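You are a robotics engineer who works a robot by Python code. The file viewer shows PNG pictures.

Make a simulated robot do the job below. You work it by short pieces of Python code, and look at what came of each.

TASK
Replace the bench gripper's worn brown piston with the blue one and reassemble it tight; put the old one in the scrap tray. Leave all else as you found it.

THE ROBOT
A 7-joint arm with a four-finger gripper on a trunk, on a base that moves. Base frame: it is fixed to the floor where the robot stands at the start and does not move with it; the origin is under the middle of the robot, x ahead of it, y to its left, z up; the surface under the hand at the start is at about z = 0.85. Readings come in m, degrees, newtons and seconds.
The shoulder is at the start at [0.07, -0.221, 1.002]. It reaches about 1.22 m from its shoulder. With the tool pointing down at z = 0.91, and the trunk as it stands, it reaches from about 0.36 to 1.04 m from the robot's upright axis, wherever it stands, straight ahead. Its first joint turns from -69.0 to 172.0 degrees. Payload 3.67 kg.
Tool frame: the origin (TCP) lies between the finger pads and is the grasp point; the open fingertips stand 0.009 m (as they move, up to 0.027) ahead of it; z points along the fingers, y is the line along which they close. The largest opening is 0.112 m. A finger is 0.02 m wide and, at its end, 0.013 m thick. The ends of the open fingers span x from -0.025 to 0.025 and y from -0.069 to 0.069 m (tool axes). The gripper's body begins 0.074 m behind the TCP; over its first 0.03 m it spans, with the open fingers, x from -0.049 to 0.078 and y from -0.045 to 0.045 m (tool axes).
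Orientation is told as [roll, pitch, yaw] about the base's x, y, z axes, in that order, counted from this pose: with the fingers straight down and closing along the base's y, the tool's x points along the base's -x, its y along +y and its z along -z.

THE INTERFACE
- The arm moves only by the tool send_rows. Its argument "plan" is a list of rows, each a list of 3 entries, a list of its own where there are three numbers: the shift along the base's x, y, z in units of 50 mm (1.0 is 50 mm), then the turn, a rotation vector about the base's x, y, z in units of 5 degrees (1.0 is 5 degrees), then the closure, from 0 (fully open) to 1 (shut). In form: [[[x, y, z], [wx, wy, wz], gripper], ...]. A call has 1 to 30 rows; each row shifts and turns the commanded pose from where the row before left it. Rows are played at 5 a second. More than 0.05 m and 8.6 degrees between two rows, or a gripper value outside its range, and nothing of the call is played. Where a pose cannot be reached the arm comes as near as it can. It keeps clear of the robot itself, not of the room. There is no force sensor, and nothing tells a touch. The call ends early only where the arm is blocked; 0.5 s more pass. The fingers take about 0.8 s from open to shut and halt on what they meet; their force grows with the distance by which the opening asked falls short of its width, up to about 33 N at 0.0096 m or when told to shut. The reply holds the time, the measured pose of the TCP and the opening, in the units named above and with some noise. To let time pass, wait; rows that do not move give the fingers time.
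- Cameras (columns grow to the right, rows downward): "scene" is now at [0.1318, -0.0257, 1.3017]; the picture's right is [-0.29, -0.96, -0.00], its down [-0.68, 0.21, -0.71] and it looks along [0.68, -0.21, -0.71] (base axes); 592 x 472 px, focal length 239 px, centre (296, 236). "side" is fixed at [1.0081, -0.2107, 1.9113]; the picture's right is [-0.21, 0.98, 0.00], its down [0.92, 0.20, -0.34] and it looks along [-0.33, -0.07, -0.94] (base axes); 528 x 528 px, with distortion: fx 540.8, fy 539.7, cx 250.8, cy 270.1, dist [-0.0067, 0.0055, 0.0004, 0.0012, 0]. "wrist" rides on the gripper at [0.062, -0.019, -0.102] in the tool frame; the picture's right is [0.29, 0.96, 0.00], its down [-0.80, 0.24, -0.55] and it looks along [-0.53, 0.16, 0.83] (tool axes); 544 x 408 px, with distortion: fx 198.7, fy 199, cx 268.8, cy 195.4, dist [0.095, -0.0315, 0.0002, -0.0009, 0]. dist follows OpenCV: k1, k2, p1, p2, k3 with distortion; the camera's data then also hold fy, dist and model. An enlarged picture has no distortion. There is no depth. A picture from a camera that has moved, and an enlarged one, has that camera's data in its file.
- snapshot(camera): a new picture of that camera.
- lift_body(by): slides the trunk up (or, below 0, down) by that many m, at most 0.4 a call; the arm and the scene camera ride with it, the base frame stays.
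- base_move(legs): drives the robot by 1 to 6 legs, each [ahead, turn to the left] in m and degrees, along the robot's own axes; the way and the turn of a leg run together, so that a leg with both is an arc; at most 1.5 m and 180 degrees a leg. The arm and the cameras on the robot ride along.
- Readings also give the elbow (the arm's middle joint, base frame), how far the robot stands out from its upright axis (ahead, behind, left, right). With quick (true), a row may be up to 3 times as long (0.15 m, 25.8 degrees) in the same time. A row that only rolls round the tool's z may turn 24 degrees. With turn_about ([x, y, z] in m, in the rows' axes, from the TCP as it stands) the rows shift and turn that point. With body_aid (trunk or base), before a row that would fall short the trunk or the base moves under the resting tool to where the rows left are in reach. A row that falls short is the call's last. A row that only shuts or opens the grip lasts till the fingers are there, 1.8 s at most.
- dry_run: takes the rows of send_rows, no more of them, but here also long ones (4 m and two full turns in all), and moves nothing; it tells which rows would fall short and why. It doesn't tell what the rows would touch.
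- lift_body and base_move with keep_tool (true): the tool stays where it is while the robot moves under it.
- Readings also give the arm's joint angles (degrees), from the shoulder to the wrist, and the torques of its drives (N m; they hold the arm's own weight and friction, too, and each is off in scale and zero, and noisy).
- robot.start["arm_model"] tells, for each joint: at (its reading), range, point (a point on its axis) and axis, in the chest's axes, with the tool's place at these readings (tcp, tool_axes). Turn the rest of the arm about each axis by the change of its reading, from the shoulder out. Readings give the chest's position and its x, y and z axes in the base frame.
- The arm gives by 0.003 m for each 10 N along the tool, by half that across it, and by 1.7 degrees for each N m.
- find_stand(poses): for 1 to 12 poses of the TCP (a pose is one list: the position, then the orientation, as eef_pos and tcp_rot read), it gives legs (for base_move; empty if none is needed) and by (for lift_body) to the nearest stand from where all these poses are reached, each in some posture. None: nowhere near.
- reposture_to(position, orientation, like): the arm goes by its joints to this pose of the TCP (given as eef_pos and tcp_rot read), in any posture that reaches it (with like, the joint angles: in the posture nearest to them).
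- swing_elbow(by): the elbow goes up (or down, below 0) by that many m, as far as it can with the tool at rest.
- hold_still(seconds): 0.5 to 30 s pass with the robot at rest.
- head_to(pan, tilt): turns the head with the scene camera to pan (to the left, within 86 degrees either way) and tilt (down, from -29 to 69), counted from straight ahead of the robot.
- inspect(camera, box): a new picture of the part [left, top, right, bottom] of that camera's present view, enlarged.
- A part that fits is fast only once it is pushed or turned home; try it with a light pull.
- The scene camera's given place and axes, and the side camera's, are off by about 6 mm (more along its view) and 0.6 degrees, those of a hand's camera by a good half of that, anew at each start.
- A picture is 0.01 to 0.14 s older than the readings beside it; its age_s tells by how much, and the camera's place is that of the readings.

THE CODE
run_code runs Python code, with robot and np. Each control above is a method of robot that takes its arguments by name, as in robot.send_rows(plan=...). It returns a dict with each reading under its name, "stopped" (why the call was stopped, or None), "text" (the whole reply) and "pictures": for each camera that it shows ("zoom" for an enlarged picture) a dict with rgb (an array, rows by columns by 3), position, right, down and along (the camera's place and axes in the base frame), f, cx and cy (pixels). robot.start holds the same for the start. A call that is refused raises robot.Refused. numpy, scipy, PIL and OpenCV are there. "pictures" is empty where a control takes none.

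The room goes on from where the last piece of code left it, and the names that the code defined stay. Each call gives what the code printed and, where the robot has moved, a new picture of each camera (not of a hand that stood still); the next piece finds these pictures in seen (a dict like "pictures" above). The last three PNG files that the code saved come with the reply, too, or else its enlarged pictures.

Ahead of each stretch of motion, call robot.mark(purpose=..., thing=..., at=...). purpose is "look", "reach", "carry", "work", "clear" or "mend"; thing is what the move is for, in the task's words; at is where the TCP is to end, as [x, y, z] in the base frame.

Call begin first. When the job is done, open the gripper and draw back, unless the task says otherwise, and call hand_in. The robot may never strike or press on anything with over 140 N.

Request:
begin()

```text
The code runs in /workdir/runs/start0.
t: 0.0
eef_pos: [0.6644, -0.5783, 1.1812]
tcp_rot: [-0.1, 0.0, 0.0]
opening: 0.112
joint angles: [163.6, 13.3, -25.6, 82.5, -4.5, -77.0, -27.3]
joint torques: [27.69, -19.65, 0.7, -16.19, -0.07, -0.05, 0.04]
elbow: [0.2442, -0.3565, 1.4758]
trunk travel left (down, up): [-0.45, 0.39]
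robot x, y, heading: [0.0017, -0.0013, 0.2]
stands out: [0.723, 0.28, 0.3, 0.656]
chest position: [0.0012, -0.0011, 1.0026]
chest axes: [[1.0, 0.0, -0.0001], [0.0, 1.0, 0.0005], [0.0001, -0.0005, 1.0]]
head pan, tilt: [-17.1, 45.0]
at 0 s; pictures: scene, wrist, side
```

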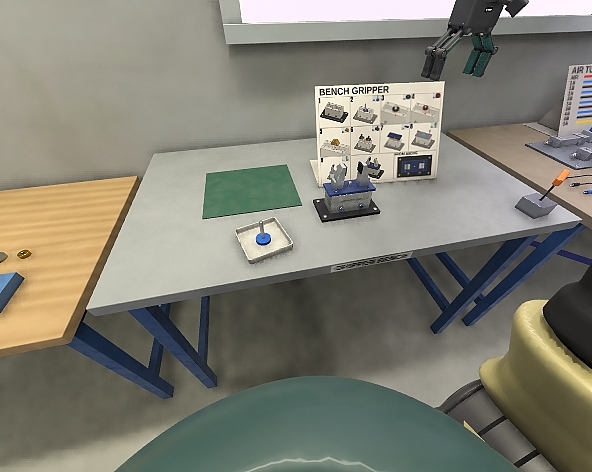

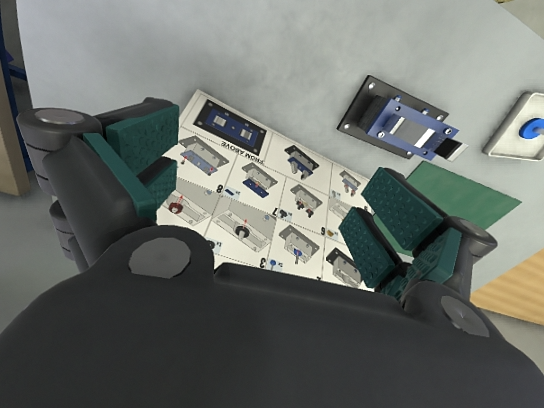

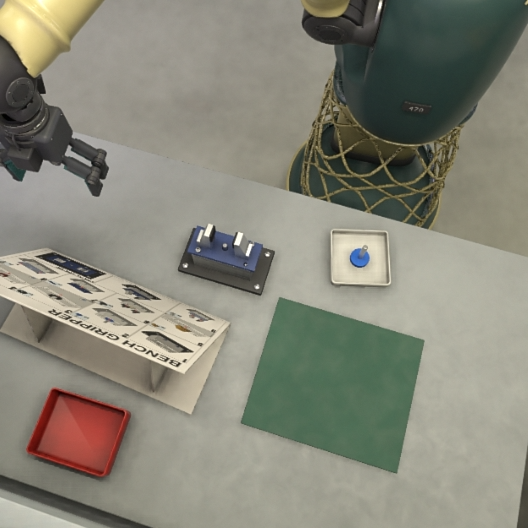

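```python
from PIL import Image
import os
def save(p,name):
    Image.fromarray(np.asarray(p['rgb']).astype(np.uint8)).save(name)
r=robot.inspect(camera="scene", box=[305,75,455,195])
save(r['pictures']['zoom'],'a1.png')
print({k:v for k,v in r['pictures']['zoom'].items() if k!='rgb'}, r['pictures']['zoom']['rgb'].shape)
r=robot.inspect(camera="scene", box=[300,150,400,230])
save(r['pictures']['zoom'],'a2.png')
r=robot.inspect(camera="side", box=[170,205,290,305])
save(r['pictures']['zoom'],'a3.png')
print(robot.start.keys()); print(robot.start['arm_model'])
```

```text
{'position': array([ 0.1318, -0.0257,  1.3017]), 'right': array([-2.944e-01, -9.557e-01, -4.000e-04]), 'down': array([-0.6761,  0.2086, -0.7067]), 'along': array([ 0.6754, -0.2078, -0.7075]), 'f': 940.9, 'cx': -34.4, 'cy': 633.3, 'age_s': 0.105} (472, 592, 3)
dict_keys(['stopped', 'text', 't', 'eef_pos', 'tcp_rot', 'opening', 'joint angles', 'joint torques', 'elbow', 'trunk travel left (down, up)', 'robot x, y, heading', 'stands out', 'chest position', 'chest axes', 'head pan, tilt', 'pictures', 'arm_model'])
{'at': [163.63, 13.31, -25.61, 82.52, -4.55, -76.99, -27.32], 'range': [[-66.0, 170.0], [-23.0, 147.0], [-147.0, 147.0], [2.0, 144.0], [-164.0, 164.0], [-115.0, 115.0], [-172.0, 172.0]], 'point': [[0.0699, -0.1357, 0.0002], [0.0699, -0.221, 0.0002], [0.1126, -0.2568, 0.1459], [0.243, -0.3559, 0.473], [0.3819, -0.4309, 0.474], [0.6645, -0.5769, 0.4007], [0.6645, -0.5769, 0.3457]], 'axis': [[0.0, -1.0, 0.0005], [0.9595, -0.0001, -0.2816], [0.2741, -0.2298, 0.9339], [0.4733, 0.8775, 0.077], [0.8657, -0.4472, -0.2247], [-0.4589, -0.8885, 0.0003], [0.0002, -0.0004, -1.0]], 'slides': [False, False, False, False, False, False, False], 'tcp': [0.6645, -0.577, 0.1792], 'tool_axes': [[-1.0, 0.0, -0.0002], [0.0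, 1.0, -0.0004], [0.0002, -0.0004, -1.0]]}
at 0 s; pictures: a1.png, a2.png, a3.png
```

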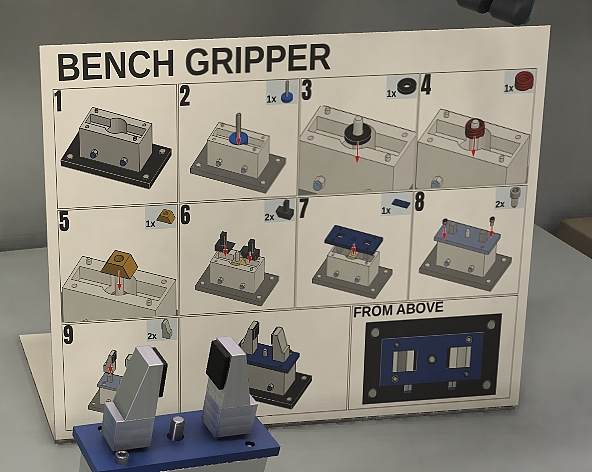

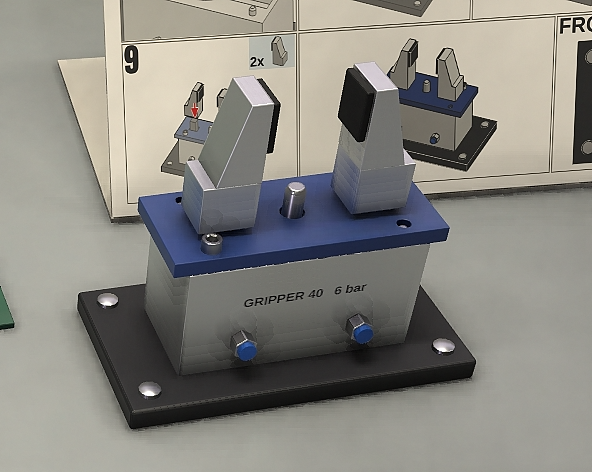

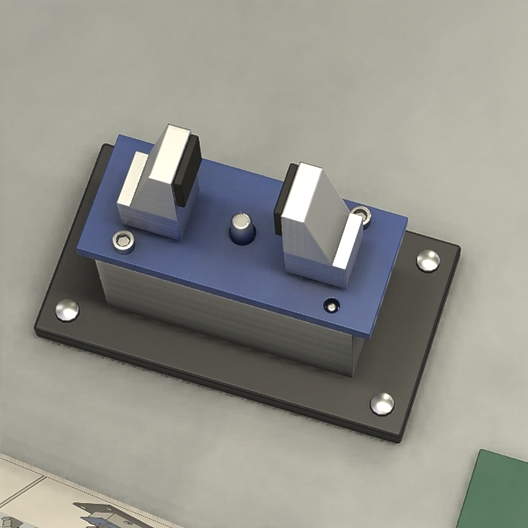

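```python
def zoom(cam,box,name=None):
    r=robot.inspect(camera=cam, box=box); p=r['pictures']['zoom']
    if name: save(p,name)
    return p
def big(p,name,s=2):
    im=Image.fromarray(np.asarray(p['rgb']).astype(np.uint8)); im=im.resize((int(im.width*s),int(im.height*s)),Image.LANCZOS); im.save(name)
big(zoom("scene",[315,92,385,148]),'a1.png')
big(zoom("scene",[375,90,445,146]),'a2.png')
big(zoom("scene",[315,125,385,181]),'a3.png')
```

```text
at 0 s; pictures: a1.png, a2.png, a3.png
```

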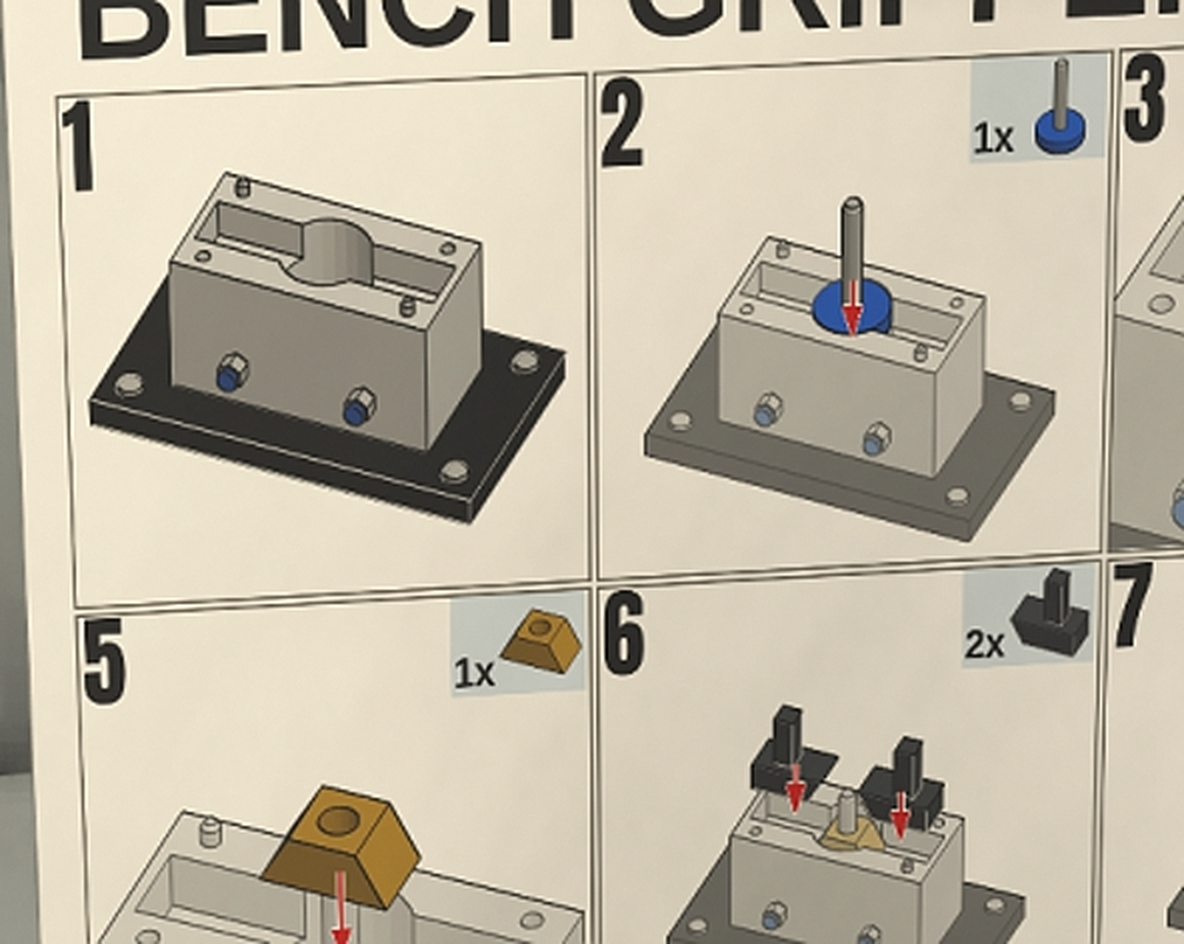

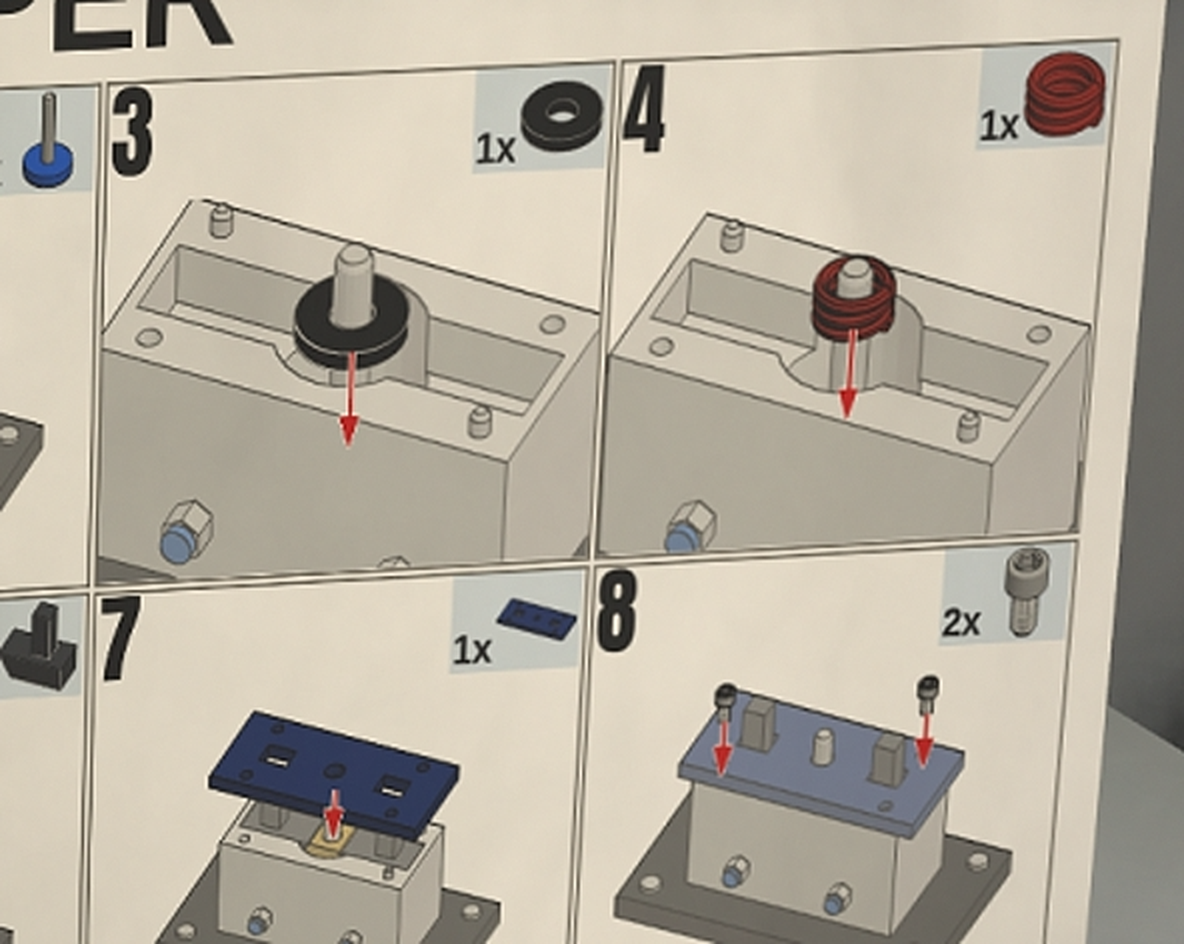

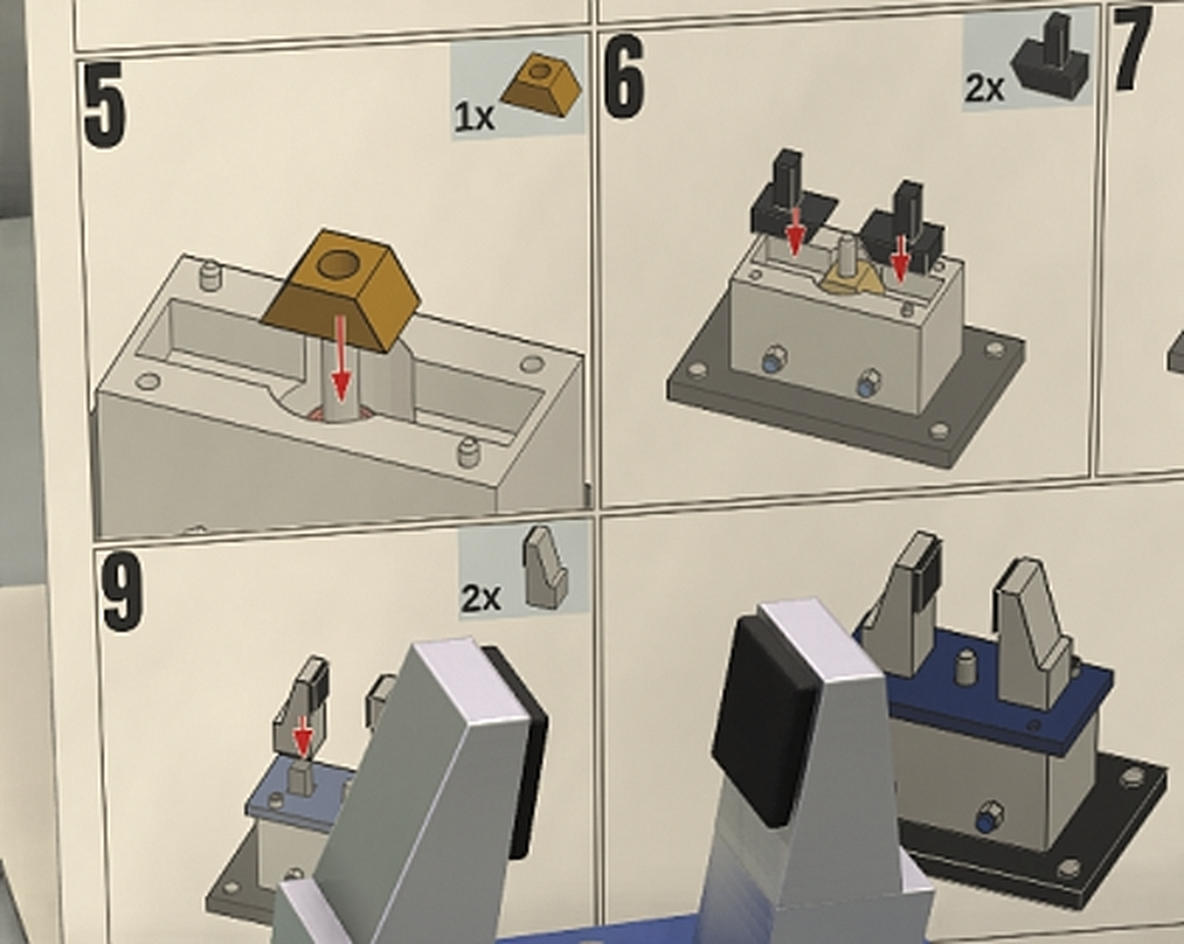

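```python
big(zoom("scene",[375,125,445,181]),'a1.png')
big(zoom("scene",[500,155,592,228]),'a2.png')
big(zoom("scene",[225,205,305,269]),'a3.png')
```

```text
at 0 s; pictures: a1.png, a2.png, a3.png
```

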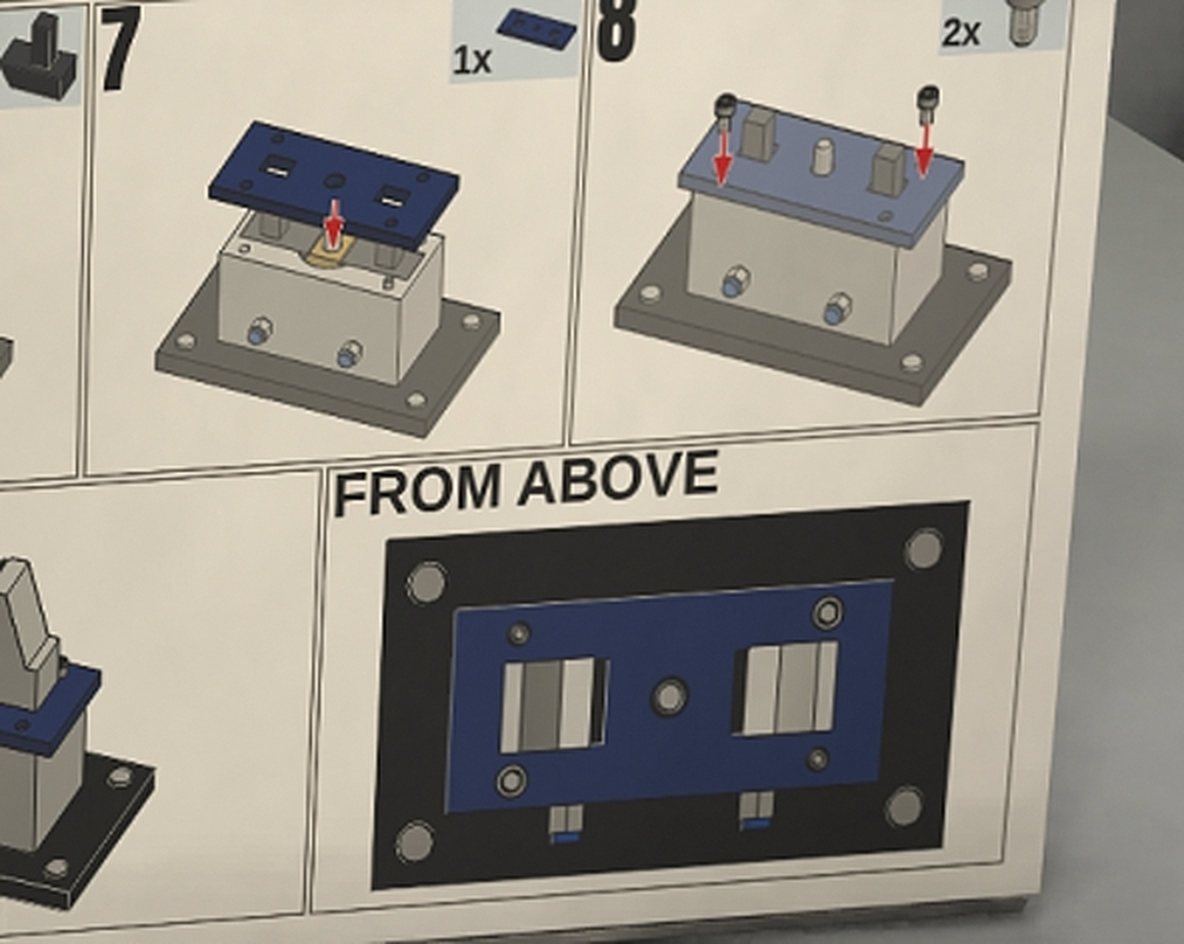

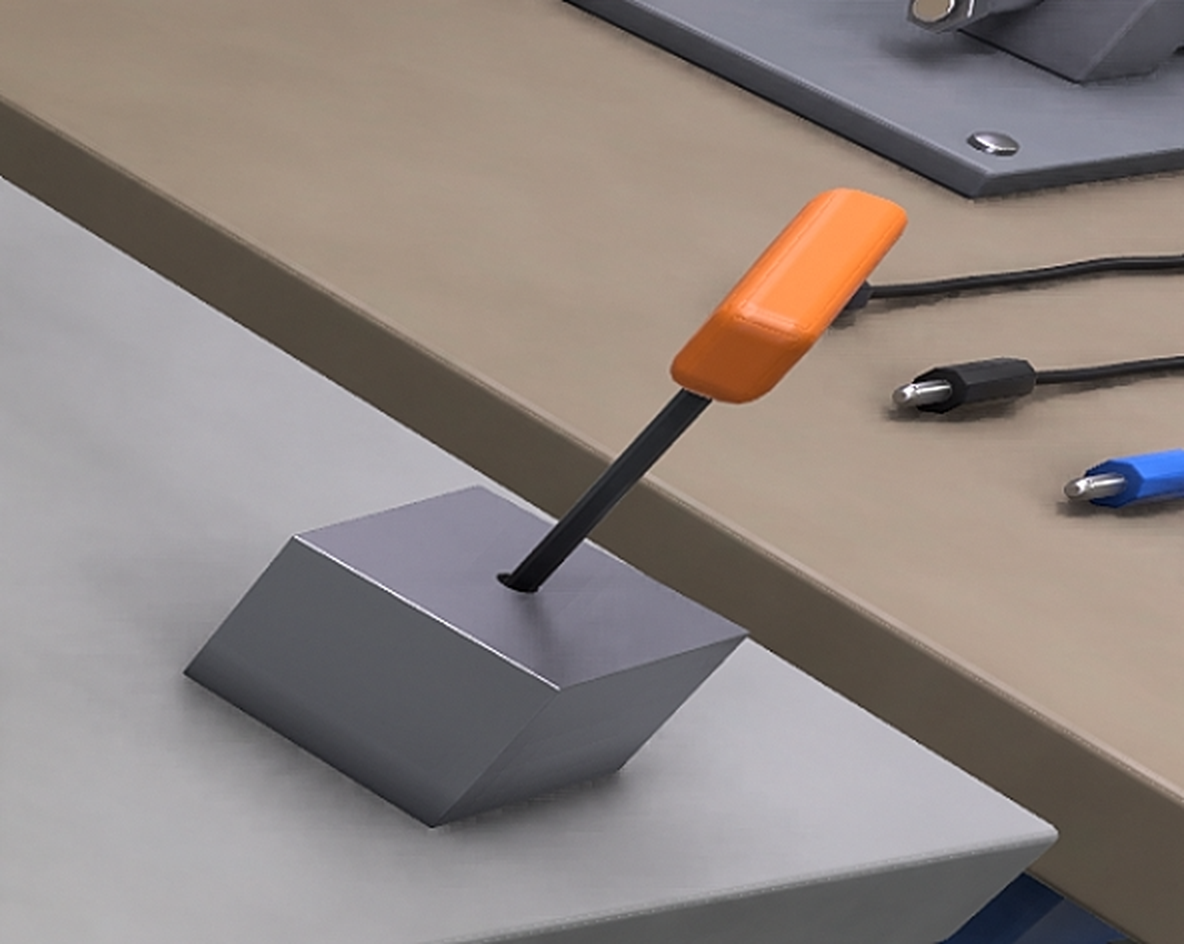

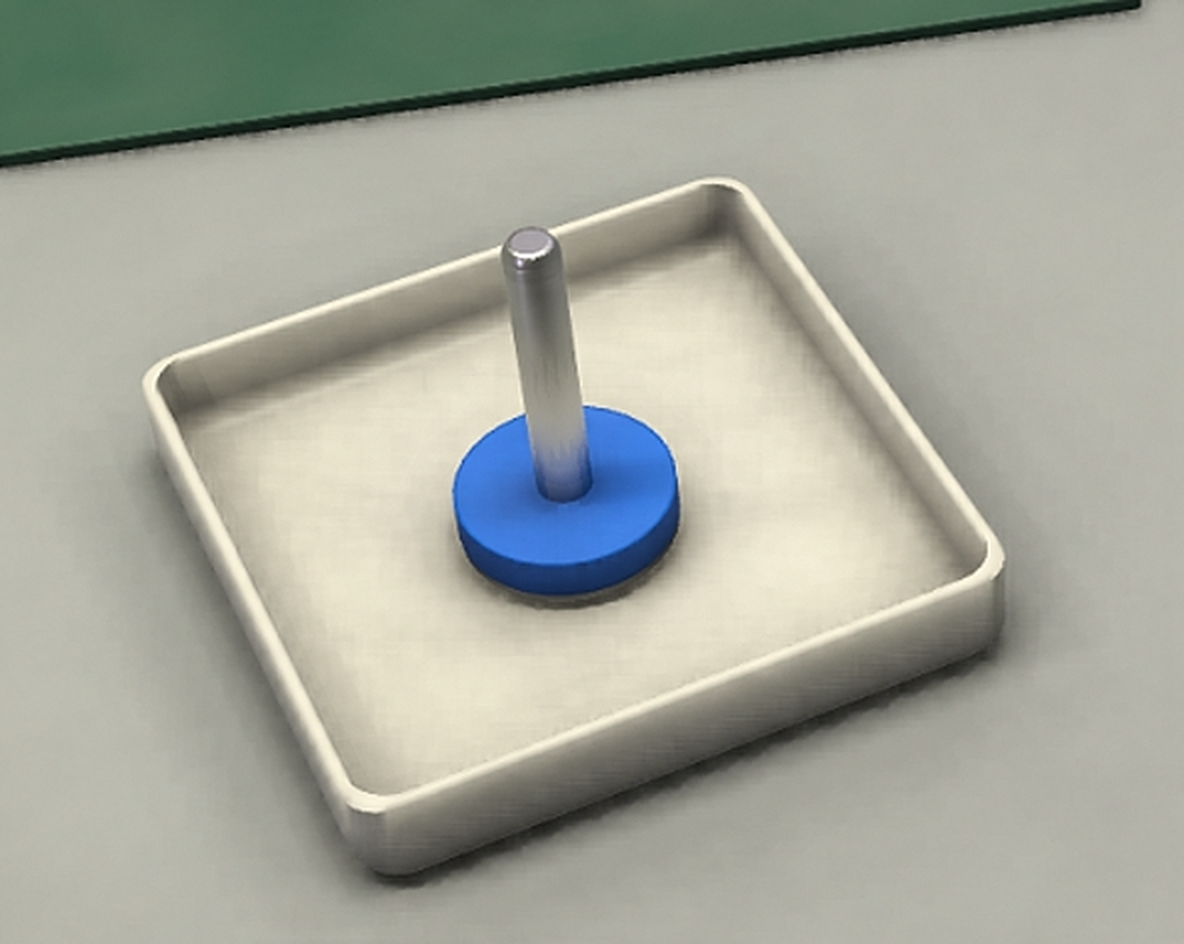

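```python
big(zoom("side",[15,370,145,500]),'a1.png',1.5)
big(zoom("side",[315,215,405,305]),'a2.png',1.5)
big(zoom("wrist",[330,65,480,178]),'a3.png',2)
```

```text
at 0 s; pictures: a1.png, a2.png, a3.png
```

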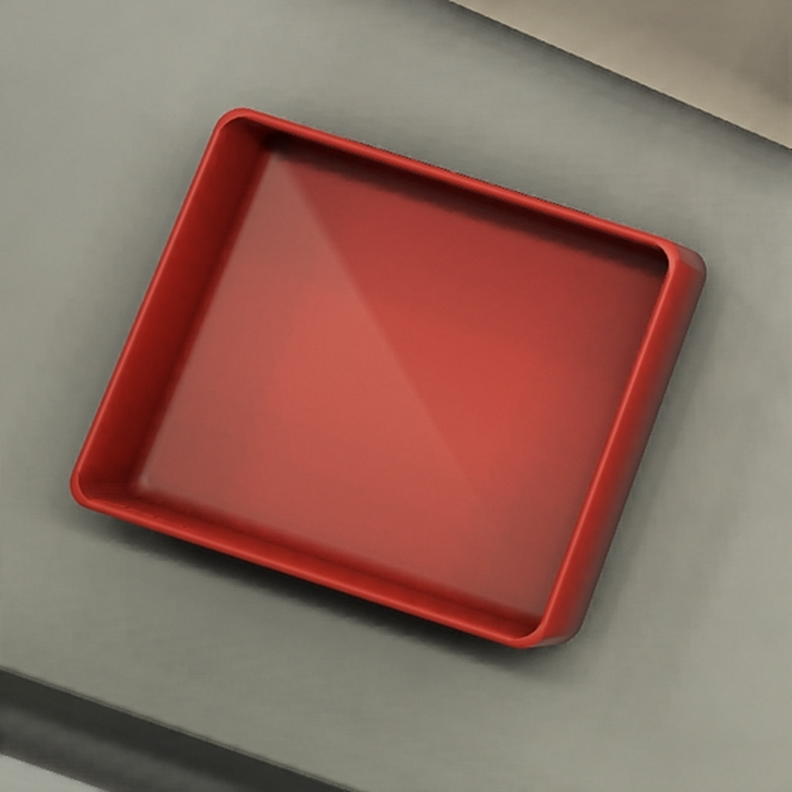

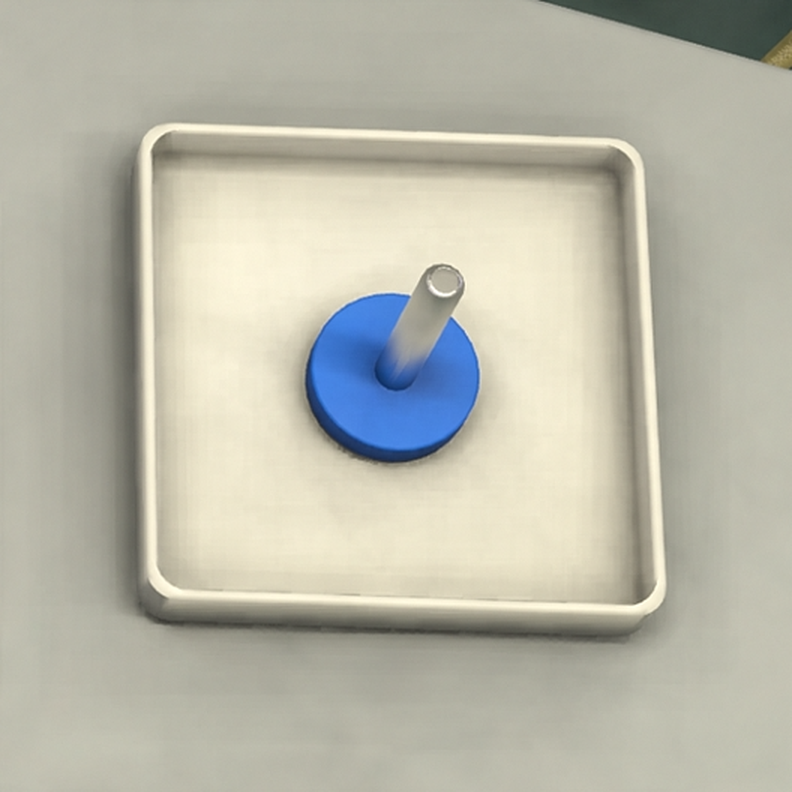

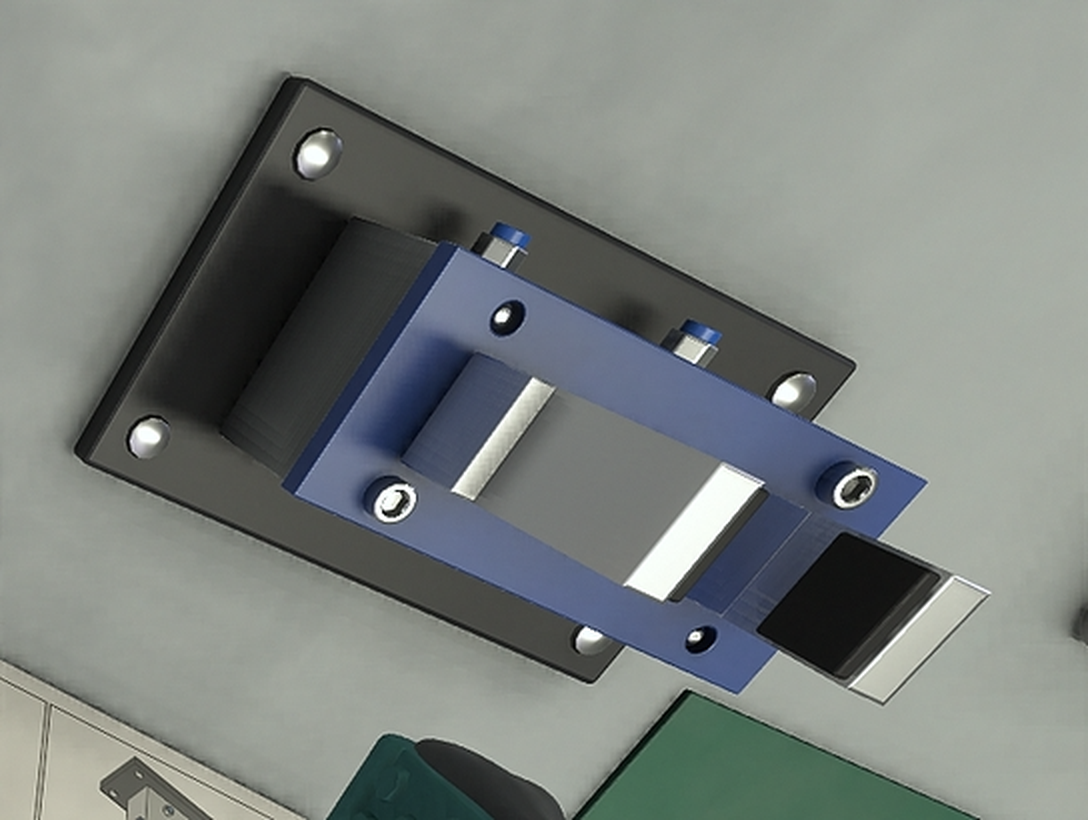

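```python
big(zoom("scene",[410,0,530,96]),'a1.png',2)
big(zoom("side",[0,90,130,220]),'a2.png',1.8)
p=robot.snapshot(camera="wrist")['pictures']['wrist']
big(p,'a3.png',2)
print({k:v for k,v in p.items() if k!='rgb'})
```

```text
{'position': array([ 0.6007, -0.597 ,  1.2827]), 'right': array([-2.881e-01,  9.576e-01, -5.000e-04]), 'down': array([0.7979, 0.2403, 0.5527]), 'along': array([ 0.5294,  0.1589, -0.8334]), 'f': 198.7, 'cx': 268.8, 'cy': 195.4, 'fy': 199.0, 'dist': array([ 0.095 , -0.0315,  0.0002, -0.0009,  0.    ]), 'model': 'radial', 'age_s': 0.093}
at 0 s; pictures: a1.png, a2.png, a3.png
```

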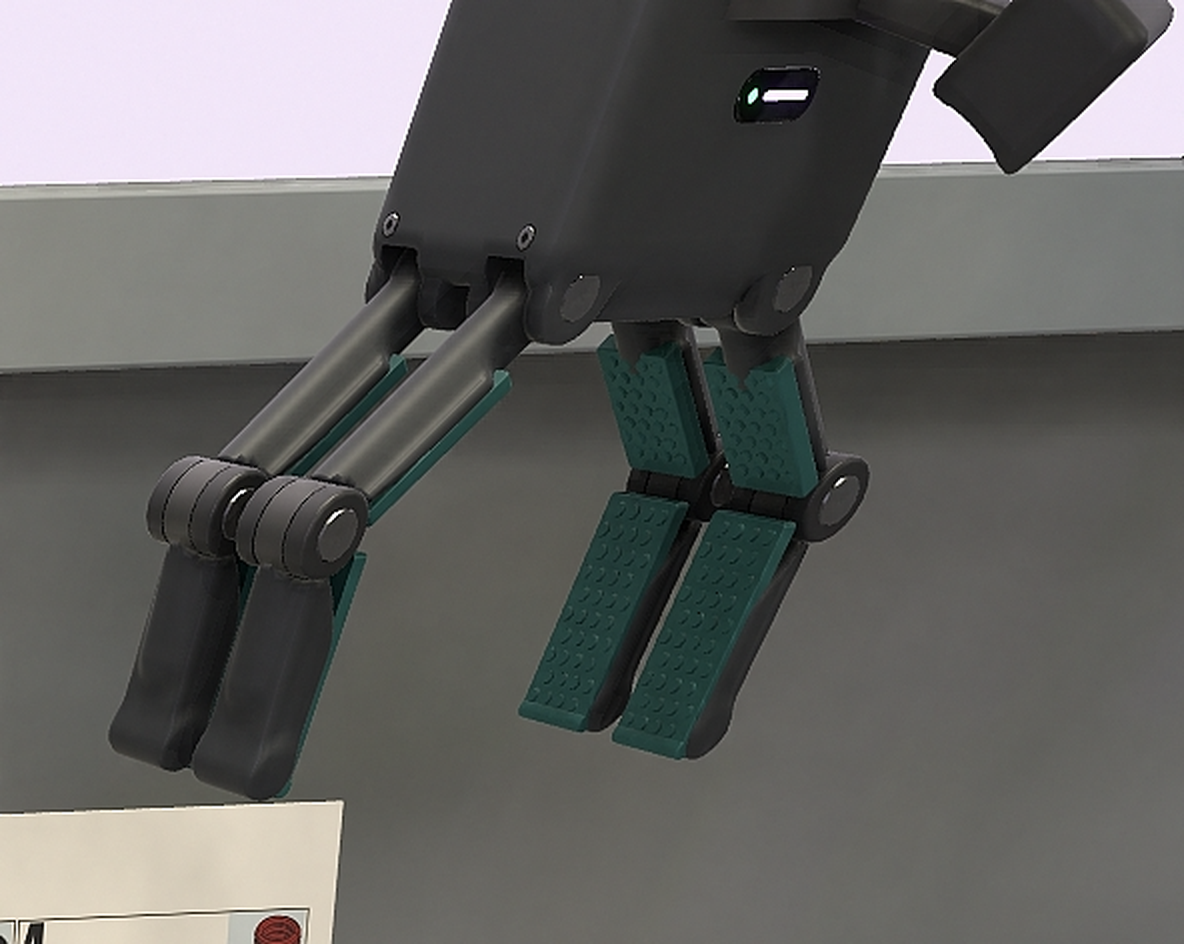

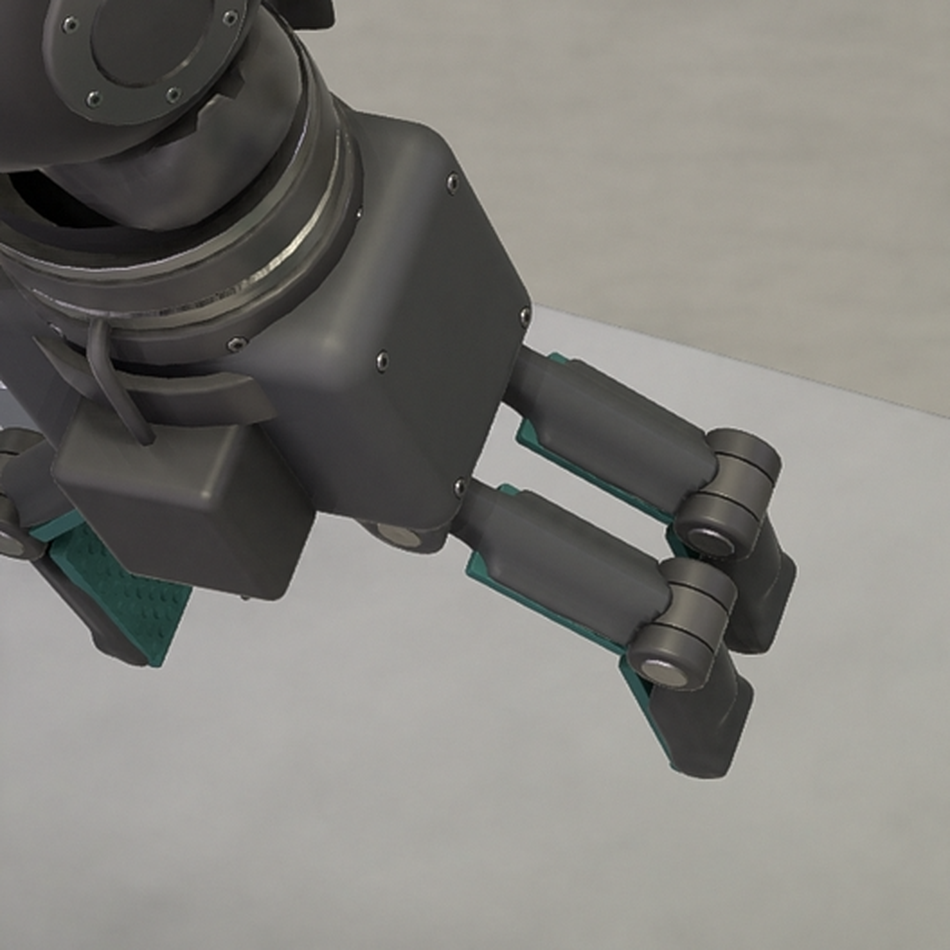

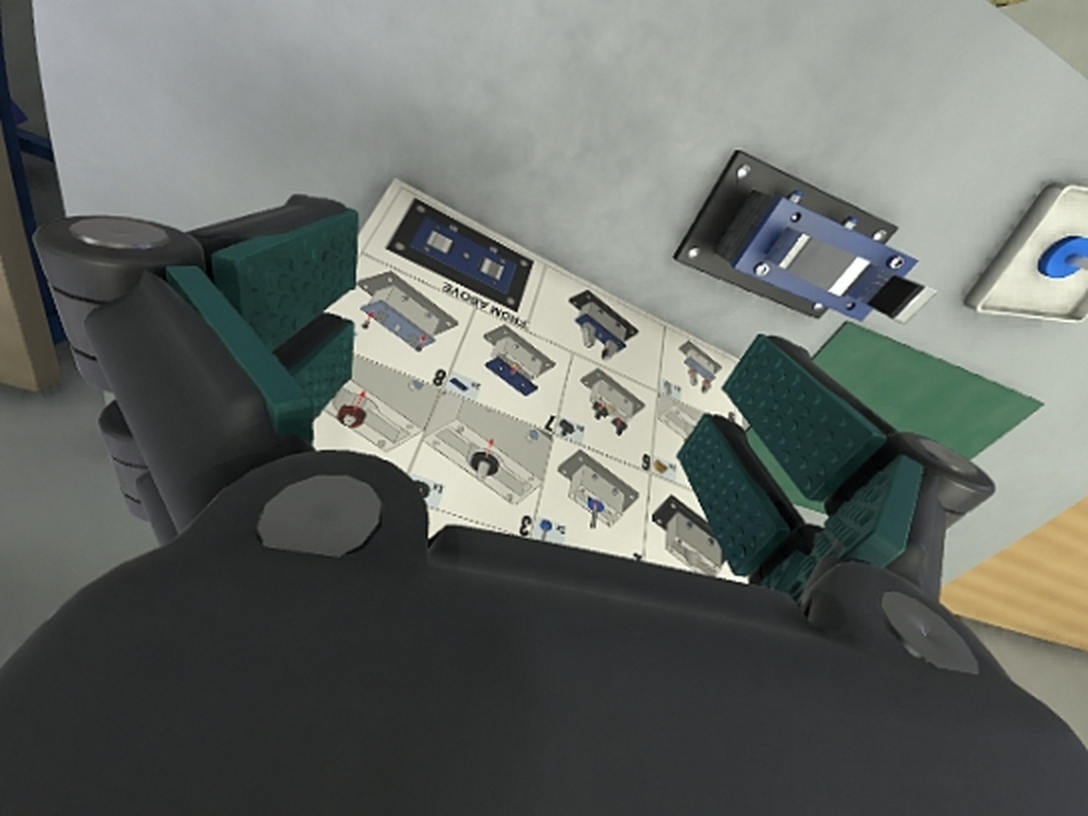

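```python
import cv2, pickle, time
from scipy.spatial.transform import Rotation as Rot
from scipy.optimize import least_squares
np.set_printoptions(precision=4,suppress=True,linewidth=160)
DB={}
R0=np.diag([-1.,1,-1])
def rpy2R(rpy): return Rot.from_euler('xyz',rpy,degrees=True).as_matrix()@R0
def Z(cam,box,key):
    r=robot.inspect(camera=cam, box=[float(b) for b in box]); p=dict(r['pictures']['zoom']); p['cam']=cam
    for k in ['eef_pos','tcp_rot','opening','head pan, tilt','chest position','chest axes']:
        p[k]=r.get(k)
    DB[key]=p; return p
r=robot.inspect(camera="scene", box=[300,150,400,230])
print(r.keys()); print(r['text'])
for i in range(4):
    r=robot.snapshot(camera="wrist"); print(r.get('eef_pos'),r.get('tcp_rot'),r.get('opening'),r['pictures']['wrist']['position'],r['pictures']['wrist']['along'])
for i in range(3):
    r=robot.snapshot(camera="scene"); print(r['pictures']['scene']['position'],r['pictures']['scene']['along'])
```

```text
dict_keys(['stopped', 'text', '5.90 times; it has an f, cx and cy of its own', 'pictures'])
5.90 times; it has an f, cx and cy of its own
None None None [ 0.6007 -0.597   1.2827] [ 0.5294  0.1589 -0.8334]
None None None [ 0.6007 -0.597   1.2827] [ 0.5294  0.1589 -0.8334]
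None None None [ 0.6007 -0.597   1.2827] [ 0.5294  0.1589 -0.8334]
None None None [ 0.6007 -0.597   1.2827] [ 0.5294  0.1589 -0.8334]
[ 0.1318 -0.0257  1.3017] [ 0.6754 -0.2078 -0.7075]
[ 0.1318 -0.0257  1.3017] [ 0.6754 -0.2078 -0.7075]
[ 0.1318 -0.0257  1.3017] [ 0.6754 -0.2078 -0.7075]
at 0 s; pictures: 017_zoom.png
```

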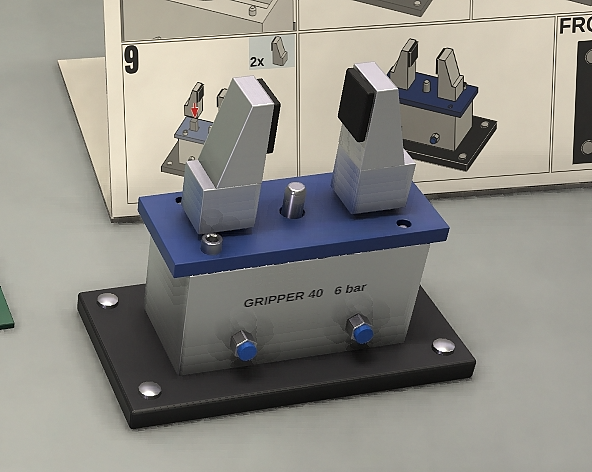

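```python
from PIL import ImageDraw
def Z(cam,box,key):
    r=robot.inspect(camera=cam, box=[float(b) for b in box]); p=dict(r['pictures']['zoom']); p['cam']=cam
    DB[key]=p; return p
def view(key,name,box=None,s=2,marks=None,lines=None,grid=None,gamma=1.0):
    p=DB[key] if isinstance(key,str) else key
    a=np.asarray(p['rgb']).astype(np.uint8)
    if gamma!=1: a=(255*(a/255.)**gamma).astype(np.uint8)
    if box is None: box=[0,0,a.shape[1],a.shape[0]]
    l,t,r,b=[int(v) for v in box]
    im=Image.fromarray(a).crop((l,t,r,b)).resize((int((r-l)*s),int((b-t)*s)),Image.BICUBIC)
    d=ImageDraw.Draw(im)
    # continuous coords: pixel i covers [i,i+1)
    f=lambda u:((u[0]-l)*s,(u[1]-t)*s)
    if grid:
        for x in range((l//grid+1)*grid,r,grid):
            d.line([f((x,t)),(f((x,t))[0],6)],fill=(255,255,0)); d.text((f((x,t))[0]+2,6),str(x),fill=(255,255,0))
        for y in range((t//grid+1)*grid,b,grid):
            d.line([f((l,y)),(6,f((l,y))[1])],fill=(255,255,0)); d.text((8,f((l,y))[1]),str(y),fill=(255,255,0))
    for L in (lines or []):
        d.line([f(u) for u in L],fill=(255,0,0),width=1)
    for m in (marks or []):
        x,y=f(m); d.line([(x-5,y),(x+5,y)],fill=(0,255,0)); d.line([(x,y-5),(x,y+5)],fill=(0,255,0))
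    im.save(name); return im
Z("scene",[298,150,397,229],'s0'); Z("side",[184,212,272,300],'d0'); Z("wrist",[332,68,472,173],'w0')
for k in ['s0','d0','w0']:
    print(k,{a:b for a,b in DB[k].items() if a!='rgb'})
view('s0','a1.png'); view('d0','a2.png'); view('w0','a3.png')
```

```text
s0 {'position': array([ 0.1318, -0.0257,  1.3017]), 'right': array([-0.2944, -0.9557, -0.0004]), 'down': array([-0.6761,  0.2086, -0.7067]), 'along': array([ 0.6754, -0.2078, -0.7075]), 'f': 1429.2, 'cx': -11.7, 'cy': 513.8, 'age_s': 0.105, 'cam': 'scene'}
d0 {'position': array([ 1.0081, -0.2107,  1.9113]), 'right': array([-0.2103,  0.9776,  0.    ]), 'down': array([ 0.9211,  0.1981, -0.335 ]), 'along': array([-0.3275, -0.0705, -0.9422]), 'f': 3234.6, 'cx': 400.5, 'cy': 348.5, 'age_s': 0.11, 'cam': 'side'}
w0 {'position': array([ 0.6007, -0.597 ,  1.2827]), 'right': array([-0.2881,  0.9576, -0.0005]), 'down': array([0.7979, 0.2403, 0.5527]), 'along': array([ 0.5294,  0.1589, -0.8334]), 'f': 801.4, 'cx': -238.3, 'cy': 494.6, 'age_s': 0.093, 'cam': 'wrist'}
at 0 s; pictures: a1.png, a2.png, a3.png
```

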